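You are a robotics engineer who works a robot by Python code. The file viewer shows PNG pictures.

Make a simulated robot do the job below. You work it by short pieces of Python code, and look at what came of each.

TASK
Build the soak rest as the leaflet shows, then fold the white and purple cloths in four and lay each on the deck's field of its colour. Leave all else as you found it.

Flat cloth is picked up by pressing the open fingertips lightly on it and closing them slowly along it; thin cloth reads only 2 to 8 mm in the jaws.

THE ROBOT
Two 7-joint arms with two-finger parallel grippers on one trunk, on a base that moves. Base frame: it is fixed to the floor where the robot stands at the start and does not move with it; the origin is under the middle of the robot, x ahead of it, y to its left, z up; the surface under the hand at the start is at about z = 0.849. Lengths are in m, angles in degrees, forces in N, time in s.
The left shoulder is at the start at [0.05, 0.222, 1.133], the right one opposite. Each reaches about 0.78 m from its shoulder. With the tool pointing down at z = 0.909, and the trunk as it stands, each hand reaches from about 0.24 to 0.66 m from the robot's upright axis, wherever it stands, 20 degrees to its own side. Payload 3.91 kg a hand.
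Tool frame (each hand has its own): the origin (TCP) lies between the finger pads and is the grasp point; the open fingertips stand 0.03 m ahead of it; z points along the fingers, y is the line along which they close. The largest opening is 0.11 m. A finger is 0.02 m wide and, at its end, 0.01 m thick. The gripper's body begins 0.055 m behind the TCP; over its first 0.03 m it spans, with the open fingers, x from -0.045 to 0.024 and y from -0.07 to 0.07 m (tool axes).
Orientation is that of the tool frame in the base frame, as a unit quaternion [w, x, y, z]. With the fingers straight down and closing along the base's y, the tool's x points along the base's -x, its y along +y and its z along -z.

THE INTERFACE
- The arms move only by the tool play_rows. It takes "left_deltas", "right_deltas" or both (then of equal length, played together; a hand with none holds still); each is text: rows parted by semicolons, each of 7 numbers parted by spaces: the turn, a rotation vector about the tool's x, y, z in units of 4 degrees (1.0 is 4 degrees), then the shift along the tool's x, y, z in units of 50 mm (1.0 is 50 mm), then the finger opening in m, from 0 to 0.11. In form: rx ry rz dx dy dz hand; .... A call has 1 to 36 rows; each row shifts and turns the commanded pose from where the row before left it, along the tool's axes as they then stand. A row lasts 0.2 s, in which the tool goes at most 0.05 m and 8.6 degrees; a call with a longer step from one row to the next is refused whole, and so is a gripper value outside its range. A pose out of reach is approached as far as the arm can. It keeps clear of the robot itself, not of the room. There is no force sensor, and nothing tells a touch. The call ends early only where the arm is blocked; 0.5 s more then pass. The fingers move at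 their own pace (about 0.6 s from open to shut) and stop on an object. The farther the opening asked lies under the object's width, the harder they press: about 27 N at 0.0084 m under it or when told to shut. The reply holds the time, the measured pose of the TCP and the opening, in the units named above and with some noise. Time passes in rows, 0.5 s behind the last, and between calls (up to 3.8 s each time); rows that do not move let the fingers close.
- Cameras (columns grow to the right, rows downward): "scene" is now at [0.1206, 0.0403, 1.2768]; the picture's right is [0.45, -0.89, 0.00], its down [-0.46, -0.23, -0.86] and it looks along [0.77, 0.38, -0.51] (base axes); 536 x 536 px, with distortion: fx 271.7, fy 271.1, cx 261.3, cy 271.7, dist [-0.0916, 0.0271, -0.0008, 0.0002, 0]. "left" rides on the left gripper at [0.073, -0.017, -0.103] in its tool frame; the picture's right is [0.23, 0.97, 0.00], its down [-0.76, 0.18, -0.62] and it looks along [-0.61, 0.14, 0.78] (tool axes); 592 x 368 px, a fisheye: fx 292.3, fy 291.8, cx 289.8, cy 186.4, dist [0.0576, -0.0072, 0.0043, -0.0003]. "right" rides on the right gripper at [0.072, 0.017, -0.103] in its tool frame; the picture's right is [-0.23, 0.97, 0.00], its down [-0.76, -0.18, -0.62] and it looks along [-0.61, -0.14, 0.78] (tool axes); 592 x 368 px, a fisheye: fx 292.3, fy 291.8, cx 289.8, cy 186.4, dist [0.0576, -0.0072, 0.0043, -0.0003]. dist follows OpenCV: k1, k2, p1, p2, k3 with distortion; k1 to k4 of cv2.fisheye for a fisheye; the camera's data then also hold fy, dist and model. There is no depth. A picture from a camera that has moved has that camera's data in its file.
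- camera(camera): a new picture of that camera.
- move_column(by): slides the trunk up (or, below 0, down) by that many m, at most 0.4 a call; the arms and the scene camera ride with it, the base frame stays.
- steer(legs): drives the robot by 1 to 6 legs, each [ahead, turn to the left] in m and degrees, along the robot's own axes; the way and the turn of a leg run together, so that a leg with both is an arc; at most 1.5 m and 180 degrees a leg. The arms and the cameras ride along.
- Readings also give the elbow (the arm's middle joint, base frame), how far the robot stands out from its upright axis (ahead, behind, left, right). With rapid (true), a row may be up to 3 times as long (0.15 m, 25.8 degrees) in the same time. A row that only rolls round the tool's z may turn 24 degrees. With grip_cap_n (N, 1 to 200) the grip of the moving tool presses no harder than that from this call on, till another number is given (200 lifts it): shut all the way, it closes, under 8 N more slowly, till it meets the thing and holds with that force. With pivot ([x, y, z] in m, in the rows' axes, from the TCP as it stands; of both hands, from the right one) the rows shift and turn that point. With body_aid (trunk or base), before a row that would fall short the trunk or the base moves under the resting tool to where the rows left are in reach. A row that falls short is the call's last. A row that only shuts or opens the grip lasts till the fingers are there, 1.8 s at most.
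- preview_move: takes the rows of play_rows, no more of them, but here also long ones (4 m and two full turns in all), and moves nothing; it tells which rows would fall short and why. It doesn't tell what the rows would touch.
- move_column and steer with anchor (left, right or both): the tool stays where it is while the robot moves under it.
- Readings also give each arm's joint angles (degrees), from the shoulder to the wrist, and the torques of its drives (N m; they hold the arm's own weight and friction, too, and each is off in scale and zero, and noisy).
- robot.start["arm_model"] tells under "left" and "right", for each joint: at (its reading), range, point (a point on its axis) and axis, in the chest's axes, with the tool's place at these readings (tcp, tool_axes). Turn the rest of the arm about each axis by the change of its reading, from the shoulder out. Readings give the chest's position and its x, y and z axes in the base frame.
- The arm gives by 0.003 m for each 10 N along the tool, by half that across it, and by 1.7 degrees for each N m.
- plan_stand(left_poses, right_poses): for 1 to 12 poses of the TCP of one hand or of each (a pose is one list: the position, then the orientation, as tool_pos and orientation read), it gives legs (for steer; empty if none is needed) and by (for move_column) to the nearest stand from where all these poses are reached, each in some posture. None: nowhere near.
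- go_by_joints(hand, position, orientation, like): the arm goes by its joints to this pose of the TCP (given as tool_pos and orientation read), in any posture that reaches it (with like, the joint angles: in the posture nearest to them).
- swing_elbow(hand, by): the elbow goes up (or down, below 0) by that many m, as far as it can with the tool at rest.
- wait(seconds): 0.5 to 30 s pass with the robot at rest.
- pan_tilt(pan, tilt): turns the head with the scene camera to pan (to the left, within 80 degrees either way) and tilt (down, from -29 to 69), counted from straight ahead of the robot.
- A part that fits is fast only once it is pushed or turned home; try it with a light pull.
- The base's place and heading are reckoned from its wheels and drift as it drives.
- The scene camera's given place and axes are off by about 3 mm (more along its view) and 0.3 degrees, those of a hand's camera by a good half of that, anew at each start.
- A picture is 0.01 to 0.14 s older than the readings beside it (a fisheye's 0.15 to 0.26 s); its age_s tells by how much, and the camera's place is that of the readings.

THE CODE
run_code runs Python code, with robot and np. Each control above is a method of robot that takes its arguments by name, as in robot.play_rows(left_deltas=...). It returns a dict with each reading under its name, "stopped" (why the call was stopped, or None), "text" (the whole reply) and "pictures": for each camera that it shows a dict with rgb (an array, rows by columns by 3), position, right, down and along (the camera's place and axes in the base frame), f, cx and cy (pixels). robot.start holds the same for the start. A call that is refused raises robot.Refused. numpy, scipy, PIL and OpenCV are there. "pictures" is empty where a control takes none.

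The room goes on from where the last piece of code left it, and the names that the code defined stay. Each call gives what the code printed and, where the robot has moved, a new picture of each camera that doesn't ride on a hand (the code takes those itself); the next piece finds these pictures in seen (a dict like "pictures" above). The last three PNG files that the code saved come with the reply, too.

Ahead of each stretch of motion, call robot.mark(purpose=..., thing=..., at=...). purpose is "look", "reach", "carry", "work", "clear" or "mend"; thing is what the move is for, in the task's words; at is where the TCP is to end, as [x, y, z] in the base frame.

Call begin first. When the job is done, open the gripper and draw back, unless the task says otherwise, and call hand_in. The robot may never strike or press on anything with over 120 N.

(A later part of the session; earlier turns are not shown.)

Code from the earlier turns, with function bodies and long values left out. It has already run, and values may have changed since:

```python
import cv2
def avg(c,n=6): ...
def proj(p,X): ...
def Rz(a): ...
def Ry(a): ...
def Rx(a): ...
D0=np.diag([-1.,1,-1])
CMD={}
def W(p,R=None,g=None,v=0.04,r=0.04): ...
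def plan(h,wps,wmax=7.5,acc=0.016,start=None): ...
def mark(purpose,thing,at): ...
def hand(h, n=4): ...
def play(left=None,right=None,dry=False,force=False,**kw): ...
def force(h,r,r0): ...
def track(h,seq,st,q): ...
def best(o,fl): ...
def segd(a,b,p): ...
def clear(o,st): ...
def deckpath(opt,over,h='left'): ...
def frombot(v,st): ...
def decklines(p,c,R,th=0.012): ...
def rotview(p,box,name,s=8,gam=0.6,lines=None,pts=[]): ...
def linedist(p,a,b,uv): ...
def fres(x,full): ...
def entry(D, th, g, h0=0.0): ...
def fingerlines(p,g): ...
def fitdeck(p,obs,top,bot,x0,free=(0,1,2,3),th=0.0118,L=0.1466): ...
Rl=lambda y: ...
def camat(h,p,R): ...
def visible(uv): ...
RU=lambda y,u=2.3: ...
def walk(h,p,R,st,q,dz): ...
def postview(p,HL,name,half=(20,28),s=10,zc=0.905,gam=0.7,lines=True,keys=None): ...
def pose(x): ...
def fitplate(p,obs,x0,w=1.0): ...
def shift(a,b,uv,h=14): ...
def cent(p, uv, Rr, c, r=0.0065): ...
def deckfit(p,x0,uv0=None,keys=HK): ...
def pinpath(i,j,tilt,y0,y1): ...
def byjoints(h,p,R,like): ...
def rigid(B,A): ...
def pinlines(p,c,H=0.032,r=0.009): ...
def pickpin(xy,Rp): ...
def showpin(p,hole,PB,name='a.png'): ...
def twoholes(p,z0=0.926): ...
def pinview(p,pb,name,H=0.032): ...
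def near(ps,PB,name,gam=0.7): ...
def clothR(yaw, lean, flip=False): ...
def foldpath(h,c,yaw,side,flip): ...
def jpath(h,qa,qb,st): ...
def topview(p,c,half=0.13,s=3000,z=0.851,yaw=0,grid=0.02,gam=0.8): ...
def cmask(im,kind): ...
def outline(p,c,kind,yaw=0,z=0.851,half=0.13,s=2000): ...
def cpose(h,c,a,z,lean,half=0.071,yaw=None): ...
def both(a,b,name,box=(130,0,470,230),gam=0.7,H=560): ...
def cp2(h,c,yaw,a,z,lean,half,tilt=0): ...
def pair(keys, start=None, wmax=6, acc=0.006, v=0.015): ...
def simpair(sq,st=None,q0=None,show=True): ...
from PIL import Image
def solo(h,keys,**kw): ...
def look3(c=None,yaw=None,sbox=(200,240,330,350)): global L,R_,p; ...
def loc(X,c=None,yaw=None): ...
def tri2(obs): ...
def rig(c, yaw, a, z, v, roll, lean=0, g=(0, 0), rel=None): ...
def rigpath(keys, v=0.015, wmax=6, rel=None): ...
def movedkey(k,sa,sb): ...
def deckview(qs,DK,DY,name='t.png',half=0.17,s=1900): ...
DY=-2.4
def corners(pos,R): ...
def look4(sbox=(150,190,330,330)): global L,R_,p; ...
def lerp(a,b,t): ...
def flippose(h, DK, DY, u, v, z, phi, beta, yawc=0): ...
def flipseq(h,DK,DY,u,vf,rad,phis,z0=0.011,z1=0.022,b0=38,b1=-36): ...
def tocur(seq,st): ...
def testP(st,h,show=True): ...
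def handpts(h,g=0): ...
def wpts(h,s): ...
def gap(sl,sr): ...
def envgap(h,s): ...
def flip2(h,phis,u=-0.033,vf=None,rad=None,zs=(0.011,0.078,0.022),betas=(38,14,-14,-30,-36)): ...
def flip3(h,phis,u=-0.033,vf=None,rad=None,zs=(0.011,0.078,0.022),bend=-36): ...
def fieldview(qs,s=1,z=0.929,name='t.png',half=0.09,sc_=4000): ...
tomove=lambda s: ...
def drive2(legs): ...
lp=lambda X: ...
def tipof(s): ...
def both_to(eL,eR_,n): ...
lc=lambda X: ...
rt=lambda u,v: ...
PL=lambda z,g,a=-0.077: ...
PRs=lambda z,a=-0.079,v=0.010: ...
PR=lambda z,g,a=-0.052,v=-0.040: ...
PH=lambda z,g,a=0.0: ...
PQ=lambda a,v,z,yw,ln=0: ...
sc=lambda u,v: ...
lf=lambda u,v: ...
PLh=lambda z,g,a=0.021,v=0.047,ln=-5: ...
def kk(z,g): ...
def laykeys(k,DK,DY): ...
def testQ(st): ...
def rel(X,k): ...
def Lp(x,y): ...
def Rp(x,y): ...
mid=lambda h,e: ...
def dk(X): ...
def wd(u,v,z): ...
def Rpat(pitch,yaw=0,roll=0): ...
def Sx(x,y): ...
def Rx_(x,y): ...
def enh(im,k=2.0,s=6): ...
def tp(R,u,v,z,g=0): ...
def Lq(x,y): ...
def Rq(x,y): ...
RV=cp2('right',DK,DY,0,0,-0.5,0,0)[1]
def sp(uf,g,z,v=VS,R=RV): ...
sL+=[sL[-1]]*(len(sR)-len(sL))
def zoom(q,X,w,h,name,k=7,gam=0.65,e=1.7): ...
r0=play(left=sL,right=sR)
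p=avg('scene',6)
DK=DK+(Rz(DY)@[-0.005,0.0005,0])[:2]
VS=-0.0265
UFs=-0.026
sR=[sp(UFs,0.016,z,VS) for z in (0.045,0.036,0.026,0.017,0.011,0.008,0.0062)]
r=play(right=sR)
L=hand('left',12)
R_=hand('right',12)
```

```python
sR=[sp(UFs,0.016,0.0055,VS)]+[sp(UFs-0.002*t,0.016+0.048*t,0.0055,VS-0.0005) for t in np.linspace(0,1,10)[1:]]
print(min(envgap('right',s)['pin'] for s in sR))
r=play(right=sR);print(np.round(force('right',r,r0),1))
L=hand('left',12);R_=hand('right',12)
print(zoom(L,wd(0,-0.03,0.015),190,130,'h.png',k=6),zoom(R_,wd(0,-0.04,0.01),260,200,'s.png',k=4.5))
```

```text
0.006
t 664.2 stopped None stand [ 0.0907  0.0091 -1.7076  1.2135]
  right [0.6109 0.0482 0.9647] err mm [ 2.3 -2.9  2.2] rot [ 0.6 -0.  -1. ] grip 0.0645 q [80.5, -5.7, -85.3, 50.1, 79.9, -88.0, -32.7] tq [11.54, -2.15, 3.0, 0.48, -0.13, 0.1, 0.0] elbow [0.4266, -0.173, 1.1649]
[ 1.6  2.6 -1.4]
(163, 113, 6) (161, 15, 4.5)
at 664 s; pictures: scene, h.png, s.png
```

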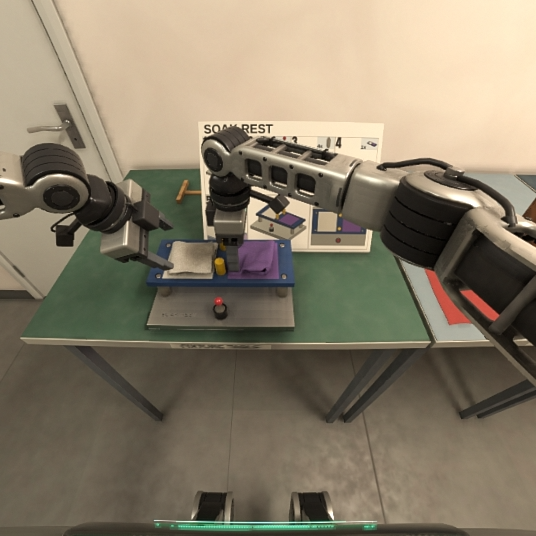

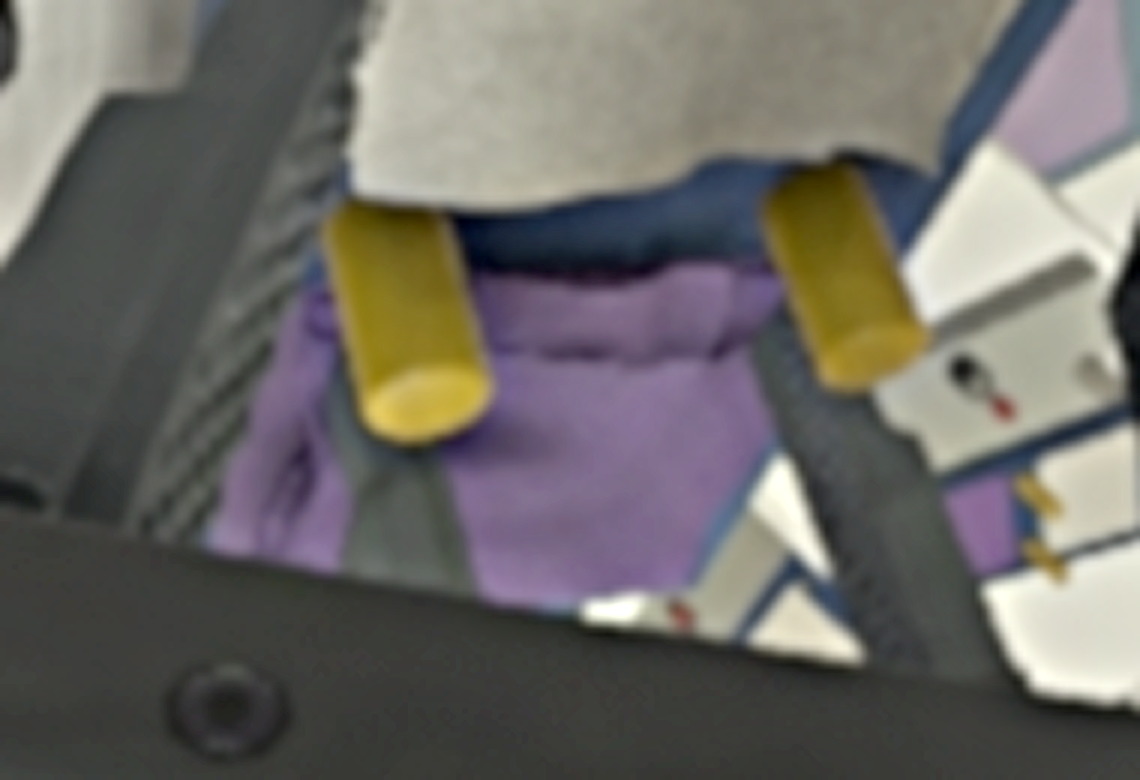

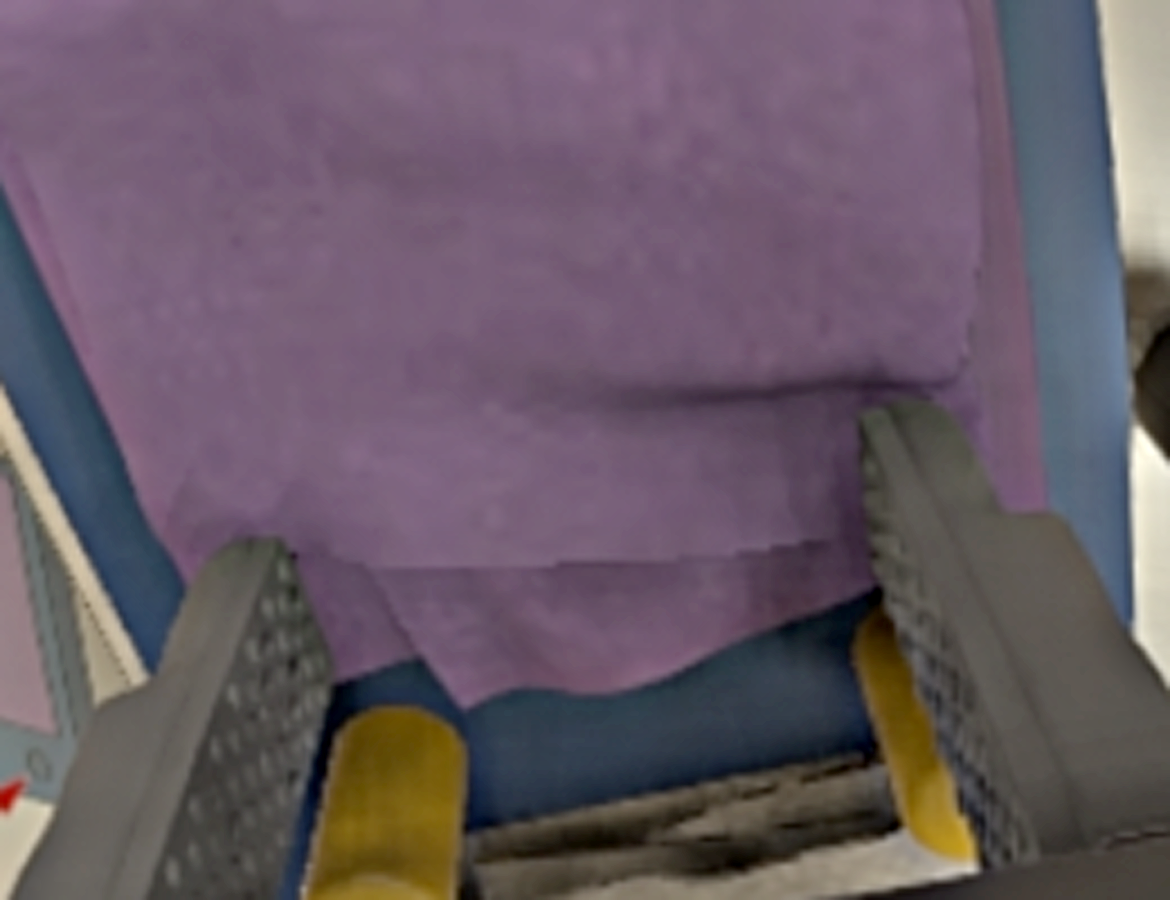

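```python
g=0.064;e0=CMD['right'][0].copy()
Re=Rz(DY)@Rx(18)@Ry(-24)@Rz(90)@D0;e=tp(Re,-0.045,-0.15,0.075,g)
sR=plan('right',[W(e0+[0,0,0.045],RV,g,v=0.02,r=0.015),W(e[0],Re,g,v=0.035)])
print({k:min(envgap('right',s)[k] for s in sR) for k in ('deck','pin','sty','plate')});simpair({'right':sR})
mark('clear','purple cloth',e[0])
r=play(right=sR)
L=hand('left',14);R_=hand('right',14);p=avg('scene',12)
print(zoom(L,wd(0,-0.03,0.01),190,130,'h.png',k=6),zoom(R_,wd(0,-0.055,0.01),230,190,'t.png',k=5),zoom(p,wd(0,0,0.01),160,80,'s.png',k=9,e=1.4,gam=0.8))
```

```text
{'deck': 0.015, 'pin': 0.009, 'sty': 0.051, 'plate': 0.072}
   right 9 err 0.0 marg 17 min [ 79  -6 -85  50  63 -91 -33] max [ 84  40 -81 117  81 -73  -8] wrist r 0.4
t 666.3 stopped None stand [ 0.091   0.0093 -1.7076  1.2131]
  right [ 0.5426 -0.0782  1.0271] err mm [ 0.9 -0.5 -1. ] rot [ 0.4 -0.4 -1. ] grip 0.0644 q [77.7, 40.6, -80.4, 117.7, 61.7, -73.6, -6.5] tq [8.8, 0.43, 4.54, 1.12, -0.33, 0.41, 0.04] elbow [0.3635, -0.3968, 1.1665]
(161, 108, 6) (190, 53, 5) (140, 217, 9)
at 666 s; pictures: scene, h.png, t.png, s.png
```

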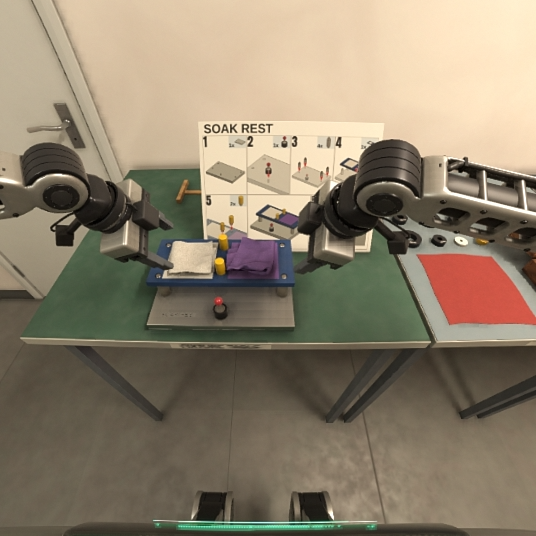

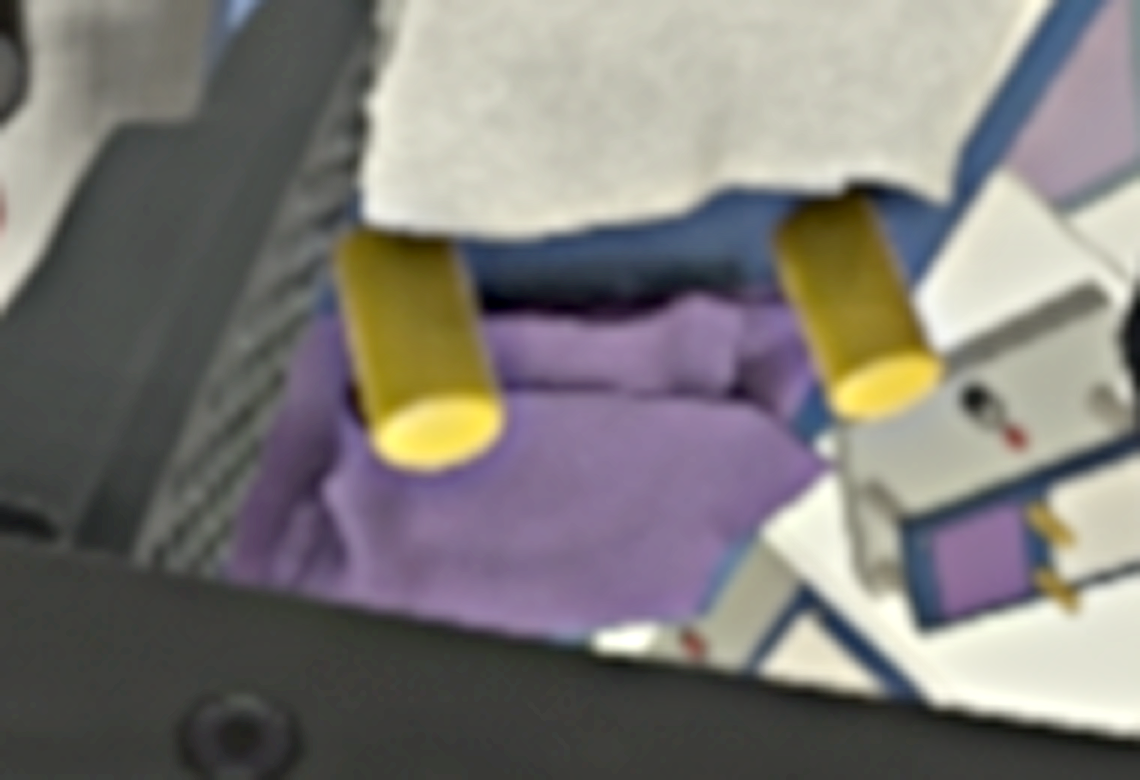

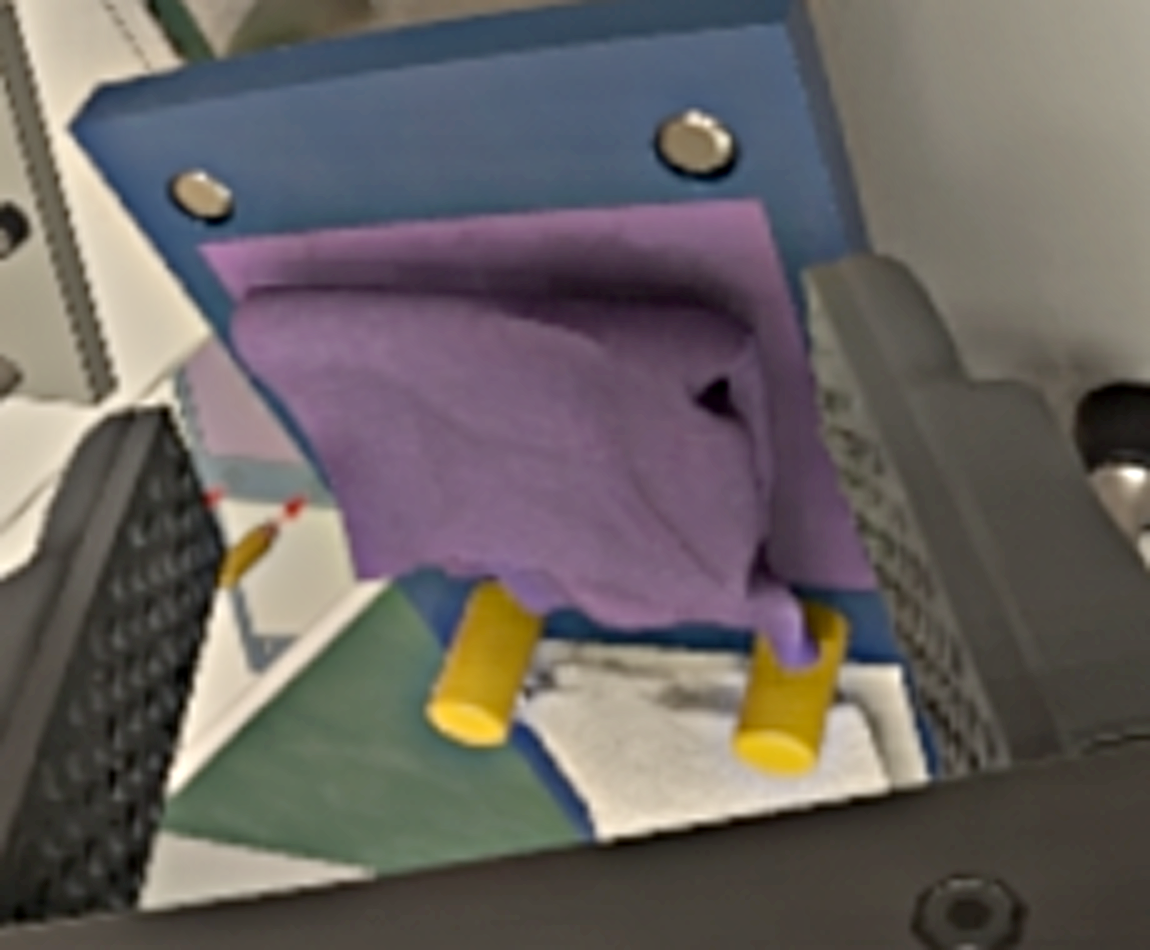

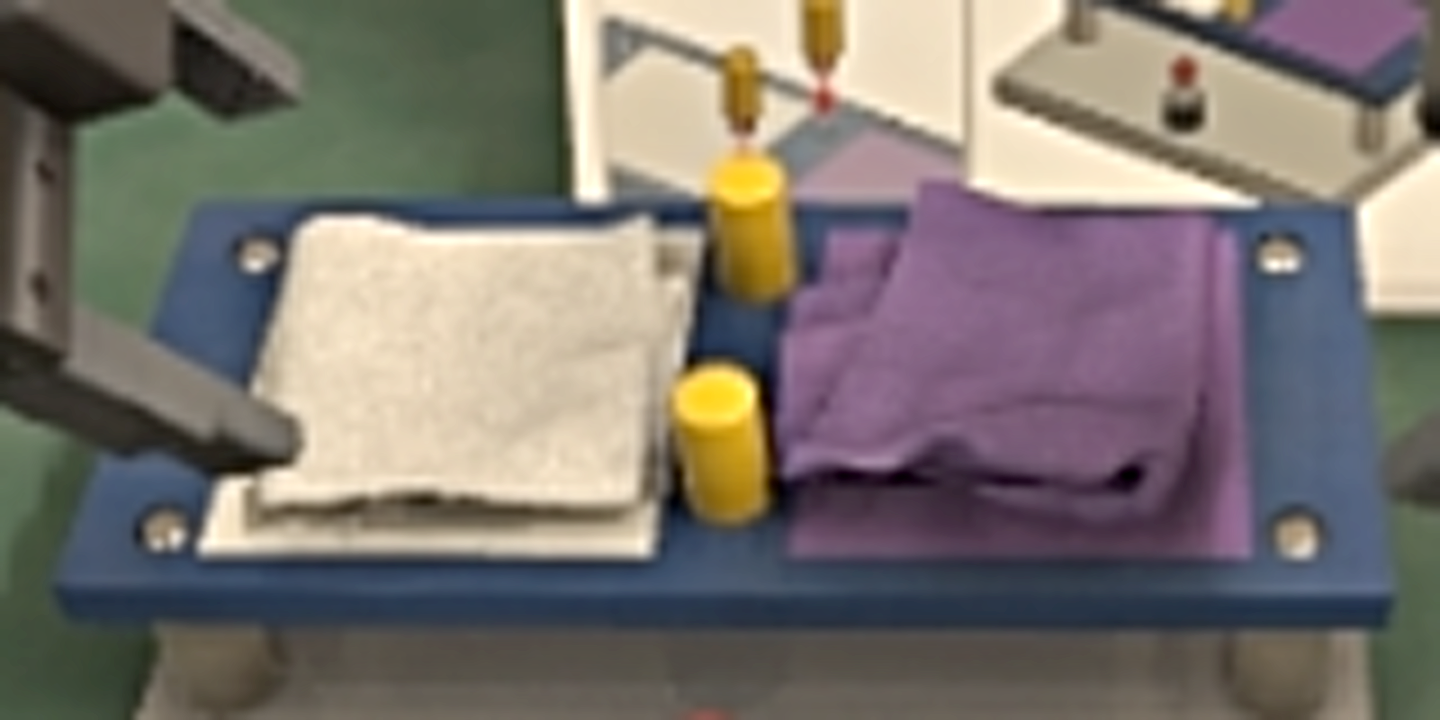

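```python
Z=lambda q,o:(lambda x,y:(q,o[0]+(x+0.5)/o[2]-0.5,o[1]+(y+0.5)/o[2]-0.5))
S_=Z(p,(140,217,9));Rr=Z(R_,(190,53,5));Ll=Z(L,(161,108,6))
for n,obs in (('pin far',[S_(750,180),Rr(468,722),Ll(887,385)]),('pin near',[S_(718,393),Rr(775,752),Ll(438,432)]),('L4 corner',[S_(922,183),Rr(358,578),Ll(832,465)]),('L3 corner',[S_(797,287),Rr(533,612),Ll(738,310)]),('front corner',[S_(783,470),Rr(800,665)]),('fold far',[S_(1205,215),Rr(240,320)]),('loop front',[S_(1137,470),Rr(718,385)]),('field FR',[S_(1238,232),Rr(200,245)]),('field NR',[S_(1252,555),Rr(762,202)])):
    X,e=tri2(obs);print(n,dk(X),e)
fieldview([p,R_,L],-1,z=0.934,sc_=3300)
```

```text
pin far [ 0.0378 -0.0016  0.0334] [array([-0.9,  0.4]), array([ 0.2, -1.8]), array([1.2, 2.6])]
pin near [-0.0322 -0.0029  0.0335] [array([-0.7,  0.8]), array([ 0.4, -1.3]), array([2.2, 2.6])]
L4 corner [ 0.0488 -0.0413  0.0238] [array([-0.4,  0.3]), array([ 1.3, -1.7]), array([1.8, 1.9])]
L3 corner [ 0.025  -0.012   0.0107] [array([-0.7,  0.8]), array([ 0.8, -1.6]), array([2.3, 2.7])]
front corner [-0.0387 -0.0174  0.0217] [array([-0.2, -1. ]), array([ 1.6, -1.2])]
fold far [ 0.043  -0.1091  0.0192] [array([-0. ,  0.4]), array([-0.9,  0.6])]
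loop front [-0.0392 -0.0933  0.0202] [array([0. , 0.2]), array([-0.3,  0.3])]
field FR [ 0.0516 -0.1176  0.0077] [array([-0. , -0.1]), array([ 0.1, -0.1])]
field NR [-0.0496 -0.1179  0.0062] [array([-0.1, -0.3]), array([ 0.6, -0.5])]
at 666 s; pictures: t.png
```

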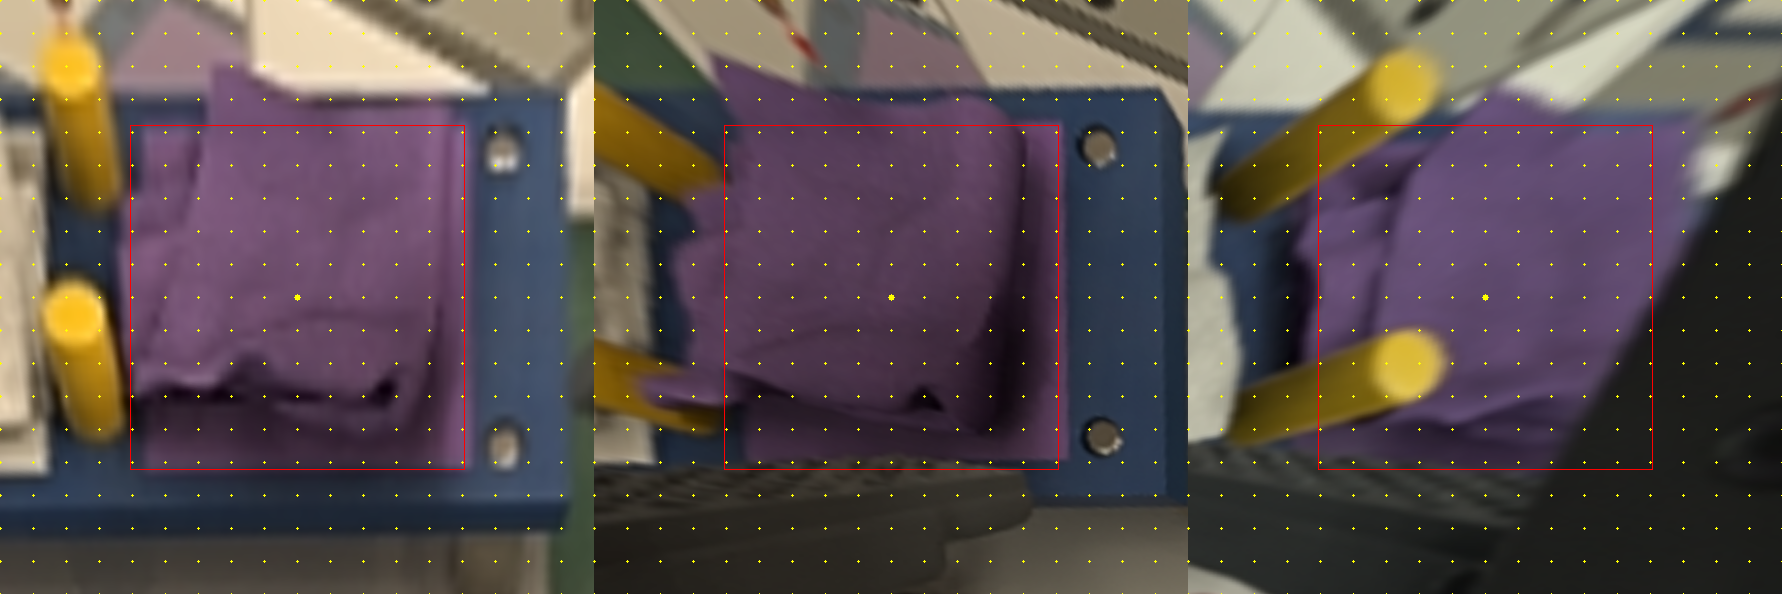

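```python
VC=-0.047;UN=0.027
def cq(un,g,z,v,yaw=0): 
    R=Rz(yaw)@RV;return (wd(un,v,z)+Rz(DY+yaw)@[g/2,0,0]-0.03*R[:,2],R,g)
hv=cq(UN,0.032,0.036,VC,-8)
sR=plan('right',[W(hv[0]+[-0.02,-0.02,0.025],hv[1],0.04,v=0.035,r=0.03),W(hv[0],hv[1],0.032,v=0.02)])
fut=[cq(UN,0.032,0.007,VC,-8),cq(UN,0,0.007,VC,-8),cq(UN+0.002,0,0.012,VC+0.021,3),cq(UN+0.02,0.02,0.008,VC+0.021,3)]
print({k:min(envgap('right',s)[k] for s in sR+fut) for k in ('deck','pin','sty','plate')},min(gap(CMD['left']+(0.07,),s) for s in sR+fut));simpair({'right':sR+fut})
t=play(right=sR+fut,dry=True)
```

```text
{'deck': 0.007, 'pin': 0.006, 'sty': 0.105, 'plate': 0.064} 0.07
   right 12 err 0.0512 marg 1 min [ 79 -22 -86   3  65 -92 -64] max [ 86  38 -81 114  83 -75  -9] wrist r 0.4
12 rows; right hand would fall short: row 12 (row 12: joint 2 at its end (1 is at the shoulder); short by 0.007 m and 0.0 degrees; no clear posture reaches the last pose from here; it does with the base 0.1 m ahead and 0.0 to the left; it does with the tool turned by [0.0, -30.0, 0.0] degrees about the base axes; with body_aid the robot looks for a place from which the rows are in reach)
at 666 s; pictures: scene
```

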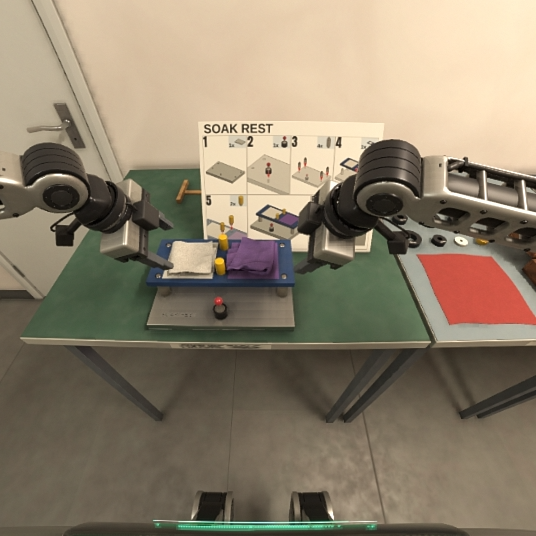

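```python
def cq(un,g,z,v,yaw=0,lean=7,tilt=10):
    # un: inner face of the near fingertip, z: its height
    R=Rz(DY+yaw)@Ry(-lean)@Rx(tilt)@Rz(90)@D0;y=R[:,1]*np.sign(R[:,1]@(Rz(DY)@[1,0,0]))
    return (wd(un,v,z)+y*g/2-0.03*R[:,2],R,g)
for lean,tilt in ((5,10),(7,10),(8,14),(10,10)):
    hv=cq(UN,0.03,0.036,VC,-8,lean,tilt)
    sR=plan('right',[W(hv[0]+[-0.02,-0.02,0.025],hv[1],0.04,v=0.035,r=0.03),W(hv[0],hv[1],0.03,v=0.02)])
    fut=[cq(*a,lean,tilt) for a in ((UN,0.03,0.008,VC,-8),(UN,0,0.008,VC,-8),(UN+0.002,0,0.012,VC+0.021,3),(UN+0.016,0.01,0.009,VC+0.021,3))]
    print(lean,tilt,np.round(hv[1][:,2],2),{k:min(envgap('right',s)[k] for s in sR+fut) for k in ('deck','pin')});simpair({'right':sR+fut});t=play(right=sR+fut,dry=True)
```

```text
5 10 [ 0.12  0.16 -0.98] {'deck': 0.005, 'pin': 0.008}
   right 11 err 0.0 marg 20 min [ 79  -3 -84  48  65 -83 -43] max [ 83  38 -80 114  80 -75  -9] wrist r 0.4
11 rows; every row is in reach
7 10 [ 0.15  0.15 -0.98] {'deck': 0.005, 'pin': 0.008}
   right 11 err 0.0 marg 22 min [ 79  -1 -84  51  64 -82 -41] max [ 83  38 -80 114  79 -75  -9] wrist r 0.4
11 rows; every row is in reach
8 14 [ 0.18  0.21 -0.96] {'deck': 0.004, 'pin': 0.008}
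   right 11 err 0.0 marg 25 min [ 77   2 -83  56  64 -79 -41] max [ 82  38 -80 114  79 -74  -9] wrist r 0.4
11 rows; every row is in reach
10 10 [ 0.2   0.14 -0.97] {'deck': 0.004, 'pin': 0.008}
   right 11 err 0.0 marg 24 min [ 78   1 -85  56  64 -82 -38] max [ 83  38 -81 114  76 -75  -8] wrist r 0.4
11 rows; every row is in reach
at 666 s; pictures: scene
```

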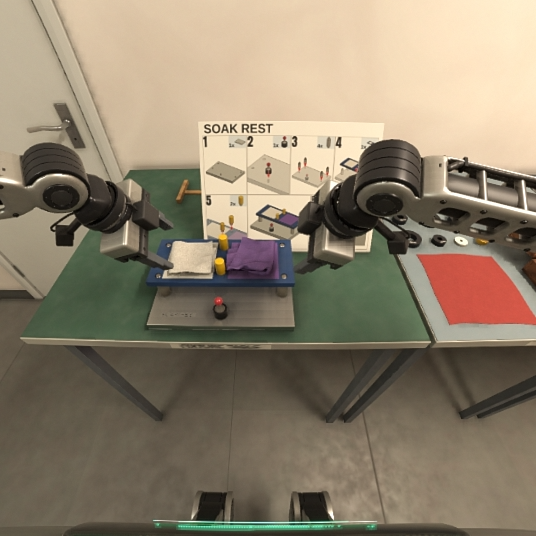

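```python
LN,TL=4,10
hv=cq(UN,0.03,0.02,VC,-6,LN,TL)
sR=plan('right',[W(hv[0]+[-0.006,-0.008,0.035],hv[1],0.032,v=0.035,r=0.02),W(hv[0],hv[1],0.03,v=0.015)])
mark('reach','purple cloth',hv[0])
r0=play(right=sR)
L=hand('left',12);R_=hand('right',12)
oL=zoom(L,wd(0.02,-0.035,0.012),150,110,'h.png',k=7);oR=zoom(R_,wd(0.03,-0.04,0.01),200,160,'s.png',k=5.5);print(oL,oR)
fieldview([R_,L],-1,z=0.927+0.012,sc_=3500)
```

```text
t 668.2 stopped None stand [ 0.091   0.0092 -1.7133  1.2131]
  right [0.6444 0.0214 0.9774] err mm [ 1.9 -1.7 -0.1] rot [ 0.6 -0.3 -0.8] grip 0.0312 q [79.5, 3.7, -80.8, 57.3, 78.3, -80.2, -30.3] tq [12.39, -1.45, 3.66, 1.42, -0.03, 0.26, 0.05] elbow [0.4309, -0.2214, 1.1594]
(199, 121, 7) (216, 49, 5.5)
at 668 s; pictures: scene, h.png, s.png, t.png
```

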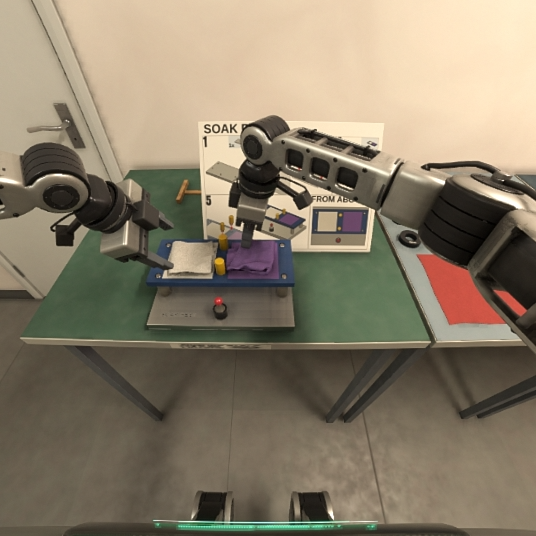

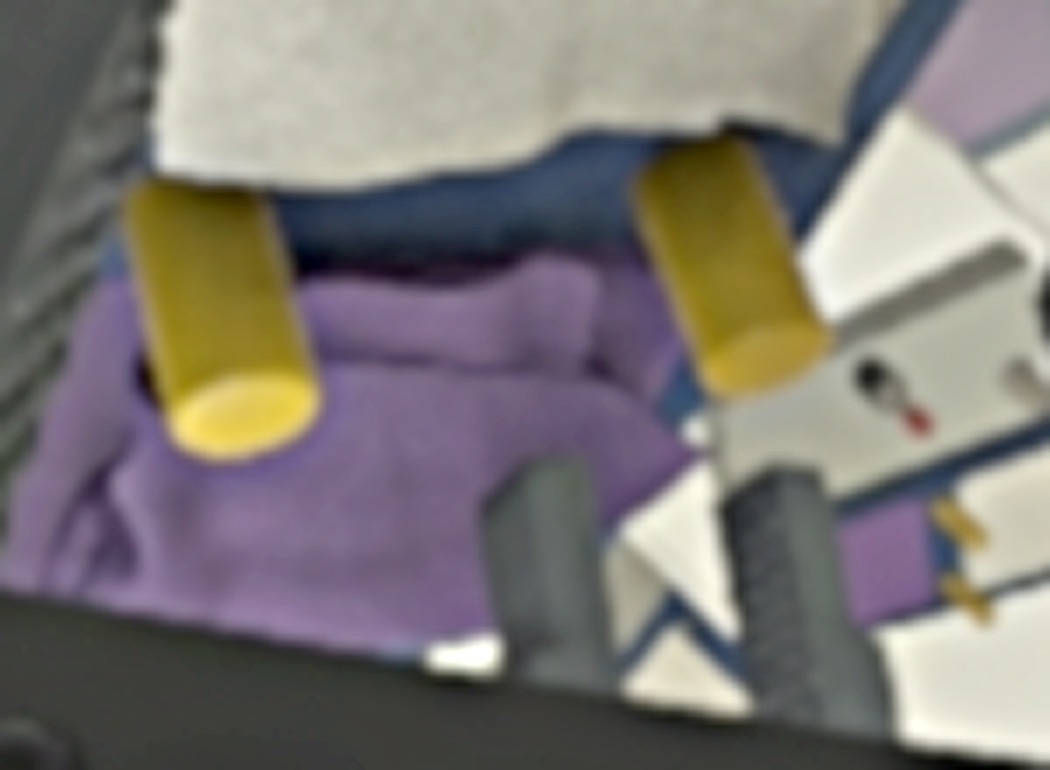

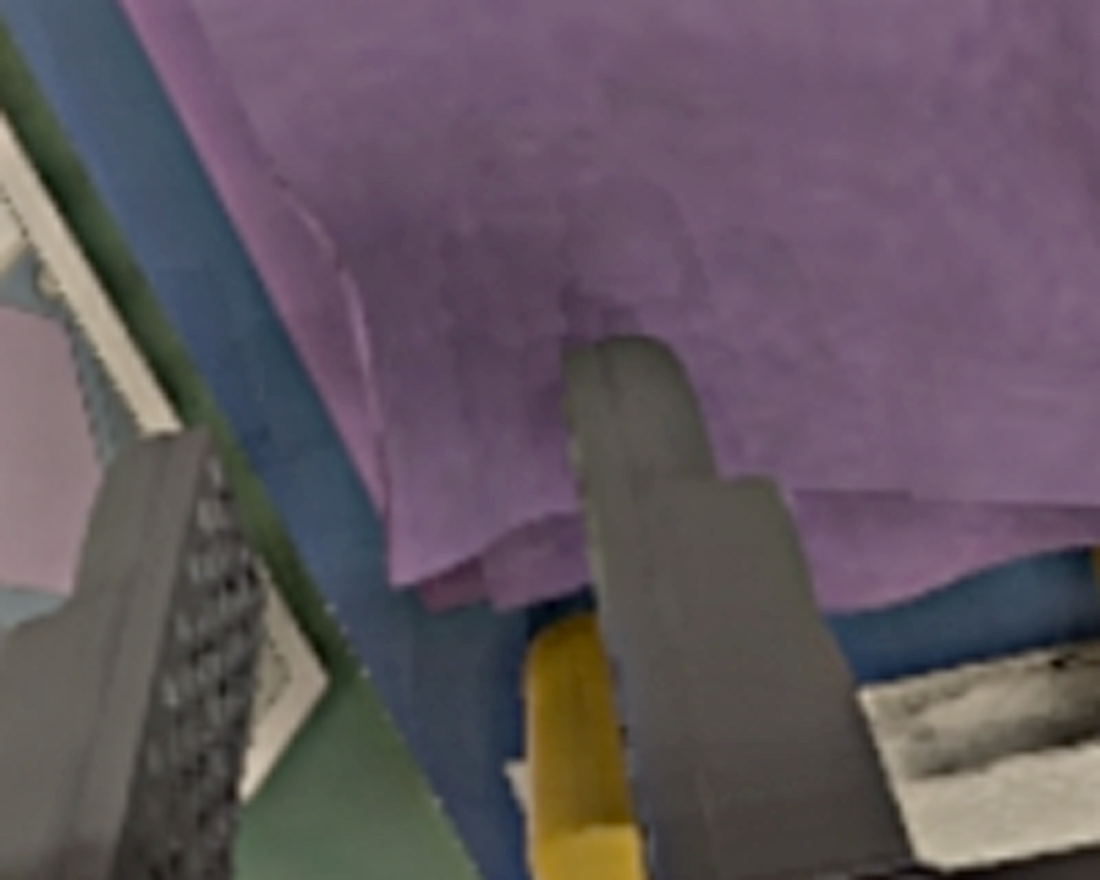

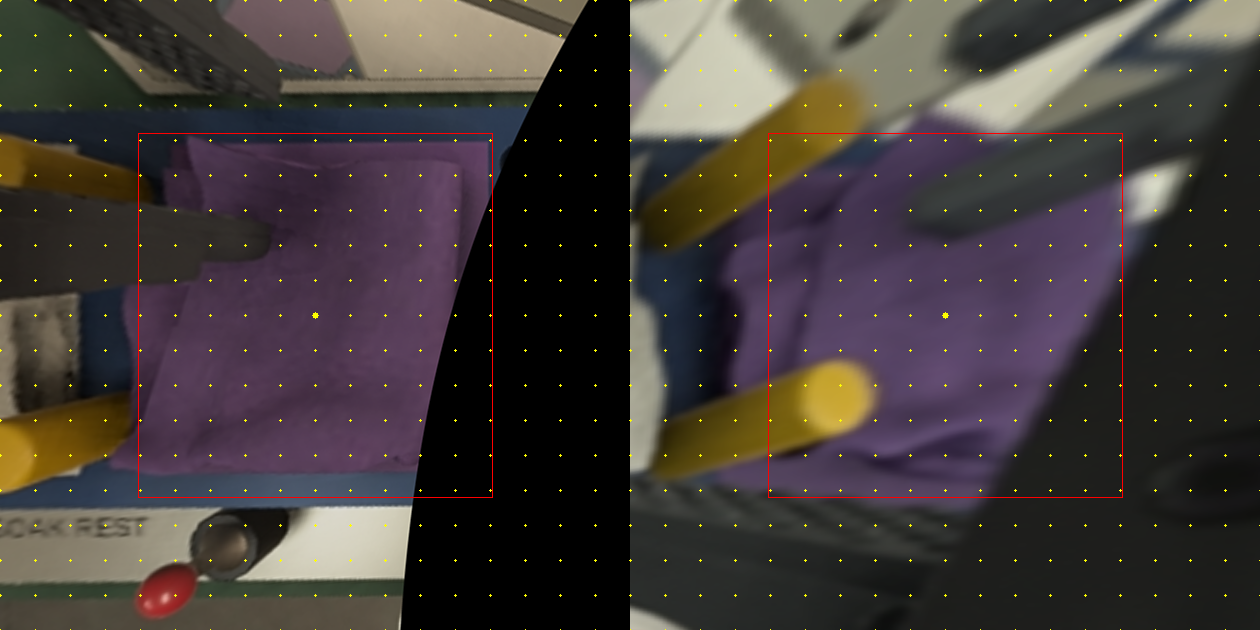

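```python
sR=[cq(UN,0.03,z,VC,-6,LN,TL) for z in (0.016,0.012,0.0095)]+[cq(UN+0.001*t,0.03*(1-t),0.0095,VC,-6,LN,TL) for t in (0.17,0.34,0.5,0.67,0.84,1,1)]
mark('work','purple cloth',sR[-1][0])
r=play(right=sR);print(np.round(force('right',r,r0),1))
L=hand('left',12);R_=hand('right',12)
oL=zoom(L,wd(0.02,-0.035,0.012),150,110,'h.png',k=7);oR=zoom(R_,wd(0.03,-0.04,0.01),200,160,'s.png',k=5.5);print(oL,oR)
```

```text
t 670.3 stopped None stand [ 0.0922  0.0091 -1.7133  1.2115]
  right [0.6309 0.0218 0.9664] err mm [ 2.2 -3.5  0.4] rot [ 0.6 -0.3 -0.7] grip 0.0025 q [79.1, 5.5, -83.3, 62.1, 78.8, -78.6, -27.0] tq [11.75, -1.04, 3.66, 1.14, 0.03, 0.12, 0.08] elbow [0.4316, -0.2309, 1.1577]
[-0.  -0.6 -0.9]
(199, 121, 7) (191, 67, 5.5)
at 670 s; pictures: scene, h.png, s.png
```

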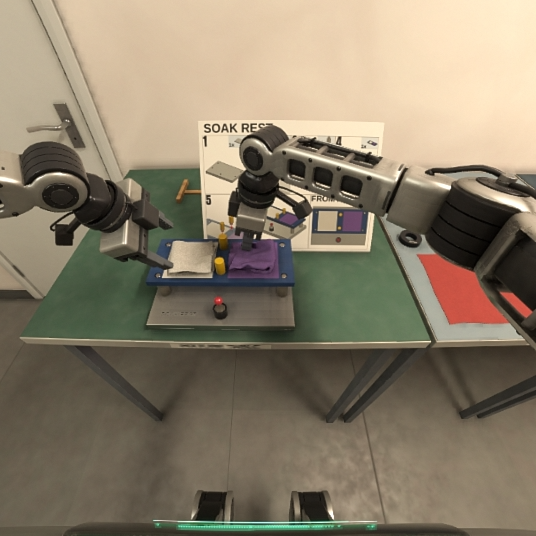

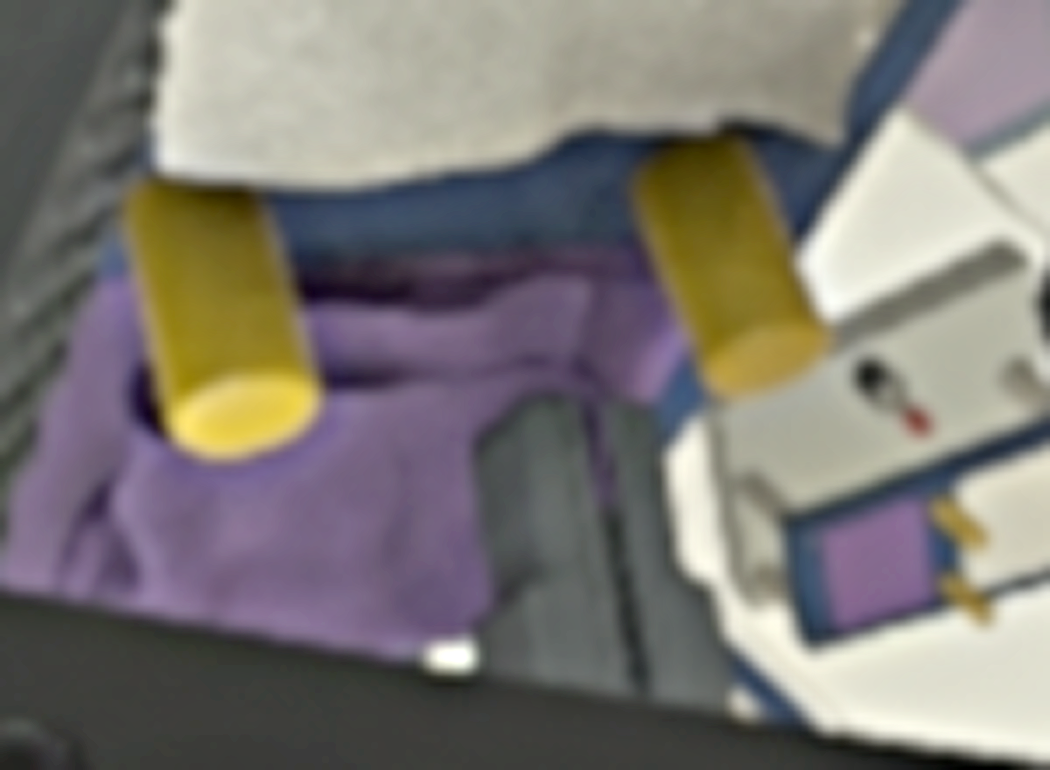

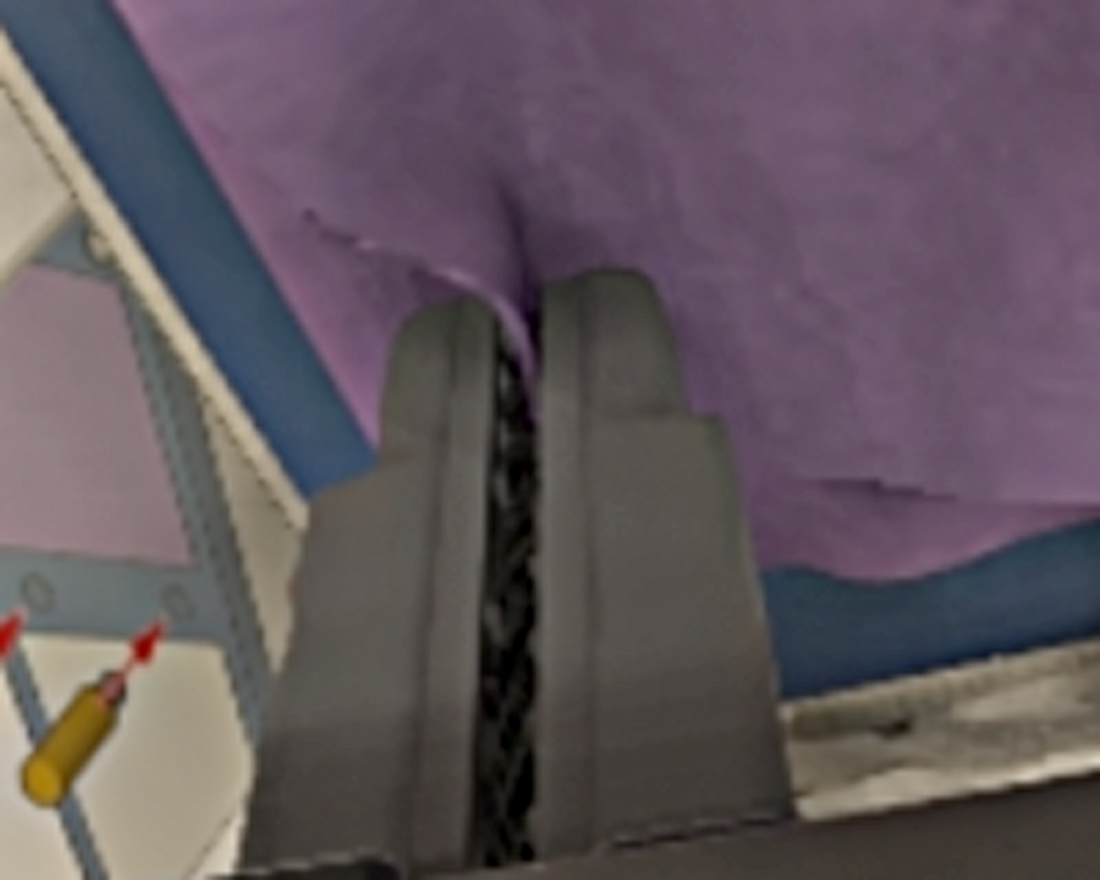

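```python
sR=[cq(UN+0.001,0,z,v,y,LN,TL) for z,v,y in ((0.013,VC,-6),(0.016,VC+0.002,-5),(0.017,VC+0.006,-4),(0.017,VC+0.010,-2),(0.017,VC+0.013,-1))]
r=play(right=sR)
L=hand('left',12);R_=hand('right',12);p=avg('scene',8)
oL=zoom(L,wd(0.02,-0.035,0.012),150,110,'h.png',k=7);oR=zoom(R_,wd(0.02,-0.05,0.01),260,220,'t.png',k=4);zoom(p,wd(0,-0.055,0.01),80,60,'s.png',k=14)
```

```text
t 671.8 stopped None stand [ 0.0923  0.0091 -1.7133  1.2115]
  right [0.6317 0.0357 0.9739] err mm [ 2.  -2.3  0.4] rot [ 0.3 -0.1 -0.8] grip 0.0025 q [79.8, 2.8, -82.6, 58.9, 79.9, -79.7, -32.7] tq [12.32, -0.98, 3.67, 1.21, -0.01, 0.27, 0.06] elbow [0.4296, -0.2182, 1.1605]
at 672 s; pictures: scene, h.png, t.png, s.png
```

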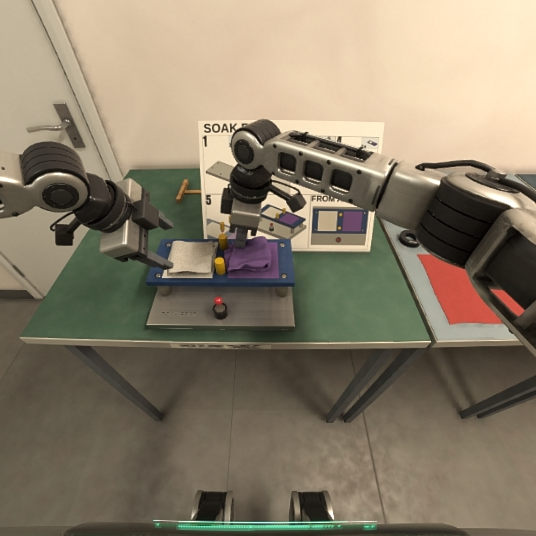

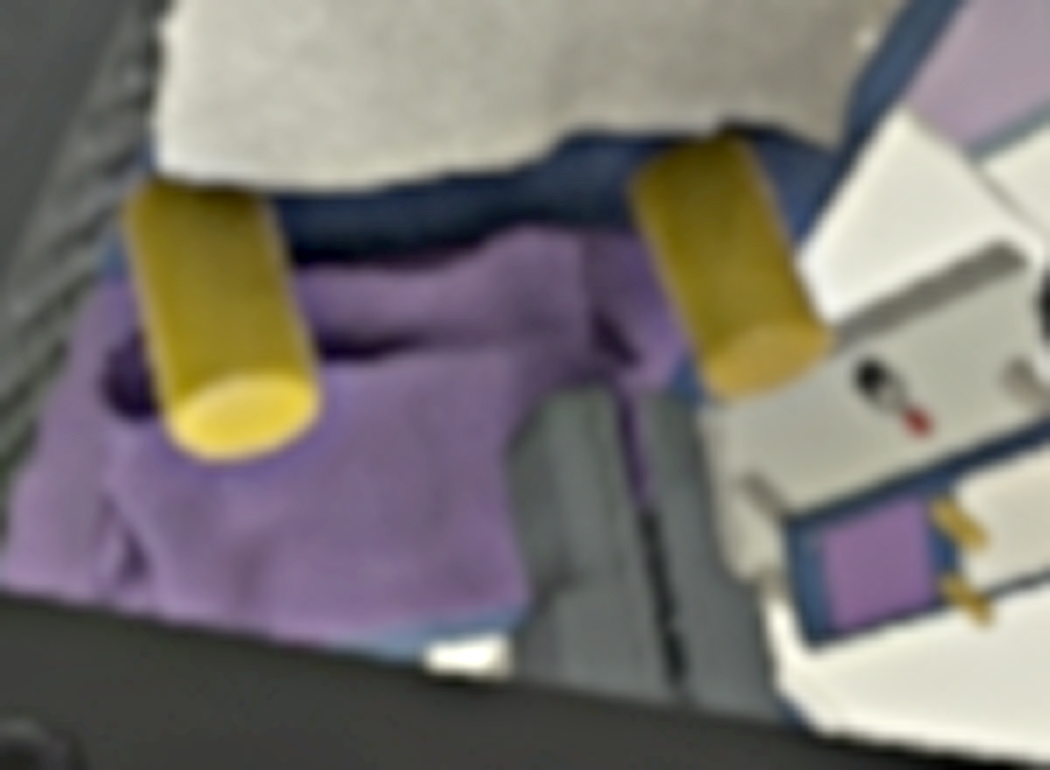

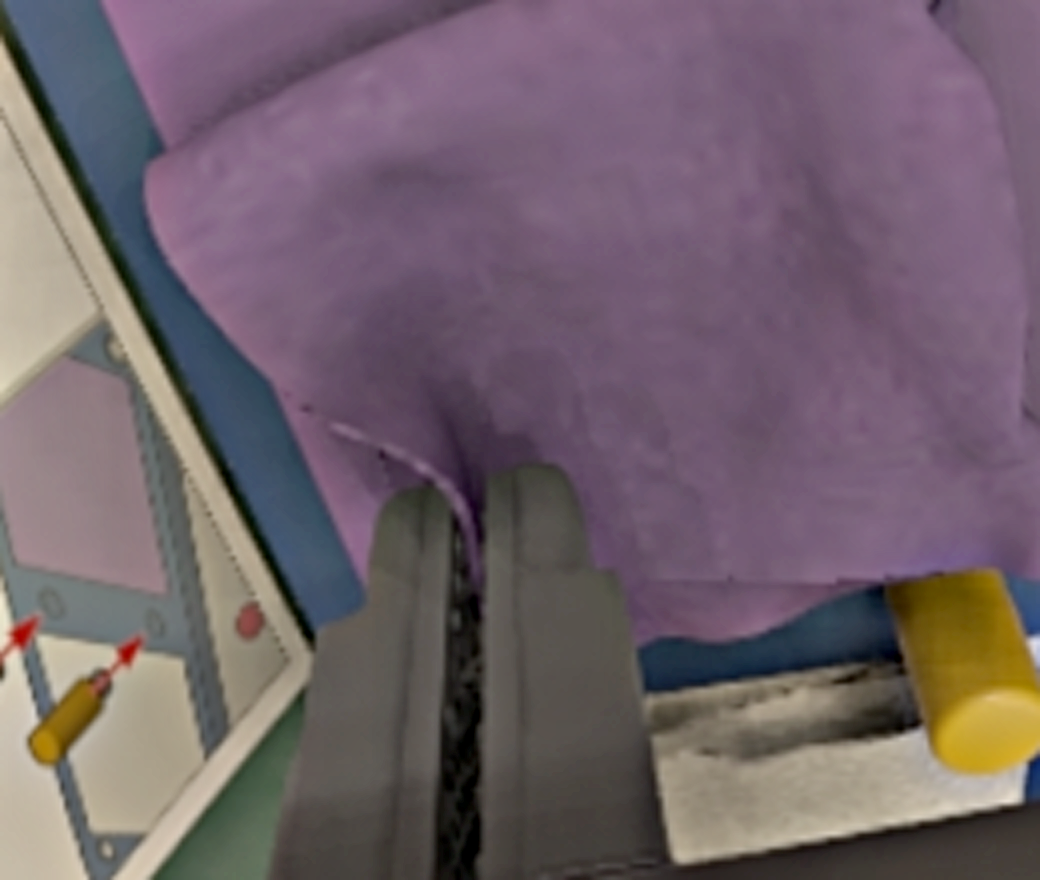

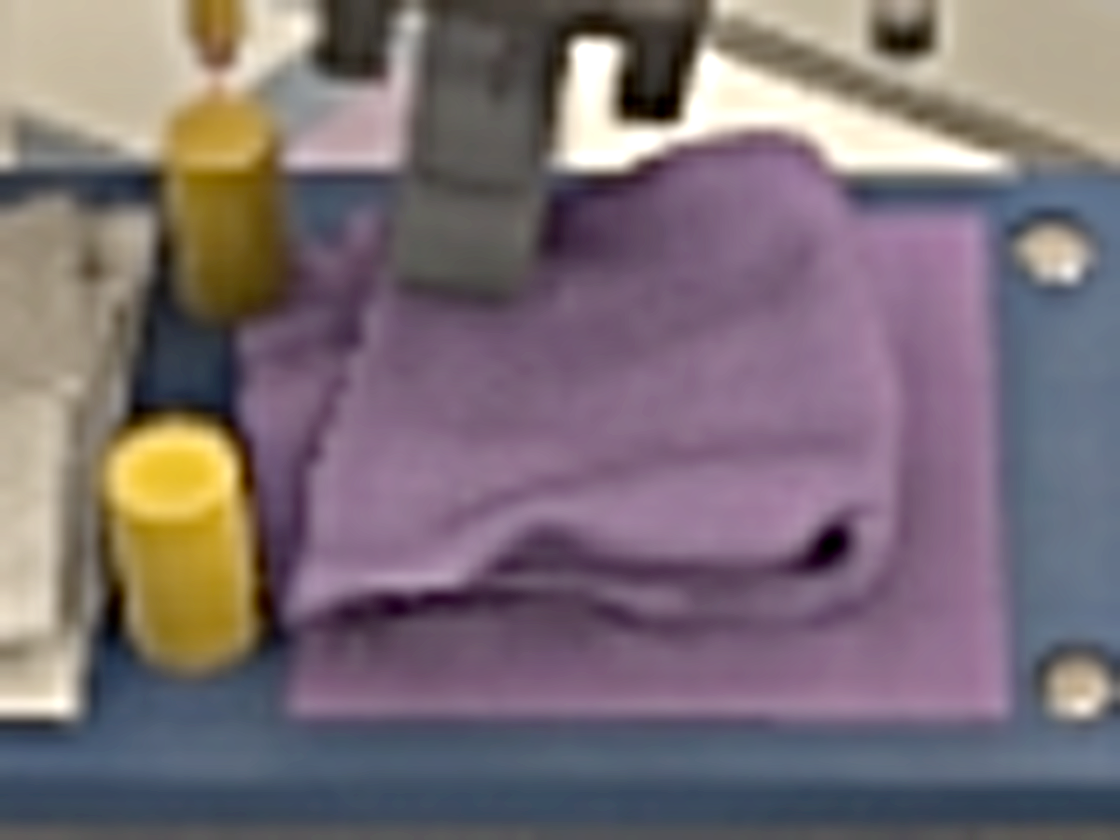

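```python
L=hand('left',16);R_=hand('right',16);p=avg('scene',16)
oL=zoom(L,wd(0.02,-0.035,0.012),150,110,'h.png',k=7);oR=zoom(R_,wd(0.02,-0.05,0.01),260,220,'h.png',k=4);oS=zoom(p,wd(0,-0.055,0.01),80,60,'h.png',k=14)
Ll=Z(L,oL);Rr=Z(R_,oR);S_=Z(p,oS);print(oL,oR,oS)
for n,obs in (('pin near',[S_(175,468),Rr(995,730),Ll(245,412)]),('pin far',[S_(222,132),Ll(763,355)]),('L3 corner',[S_(240,338),Ll(582,240)]),('L1 corner',[S_(360,210),Rr(360,610)]),('fold far',[S_(785,135),Rr(160,190)]),('front',[S_(288,618),Ll(125,345)])):
    X,e=tri2(obs);print(n,dk(X),e)
fieldview([p,R_,L],-1,z=0.932,sc_=3300)
```

```text
(199, 121, 7) (168, 0, 4) (207, 227, 14)
pin near [-0.0326 -0.003   0.0327] [array([-0.5,  1.1]), array([-1.1, -0.7]), array([1.5, 2.1])]
pin far [ 0.0387 -0.0022  0.0313] [array([-0. ,  1.1]), array([1.9, 1.4])]
L3 corner [ 0.0198 -0.0046  0.0084] [array([-0.1,  0.6]), array([1.1, 0.8])]
L1 corner [ 0.0514 -0.0198  0.0078] [array([-0.1, -0.1]), array([ 0.1, -0.3])]
fold far [ 0.0471 -0.0888  0.0249] [array([1.3, 0.8]), array([-0.6,  8.3])]
front [-0.0405 -0.0176  0.0113] [array([-0.2,  1. ]), array([1.8, 1.3])]
at 672 s; pictures: h.png, t.png
```

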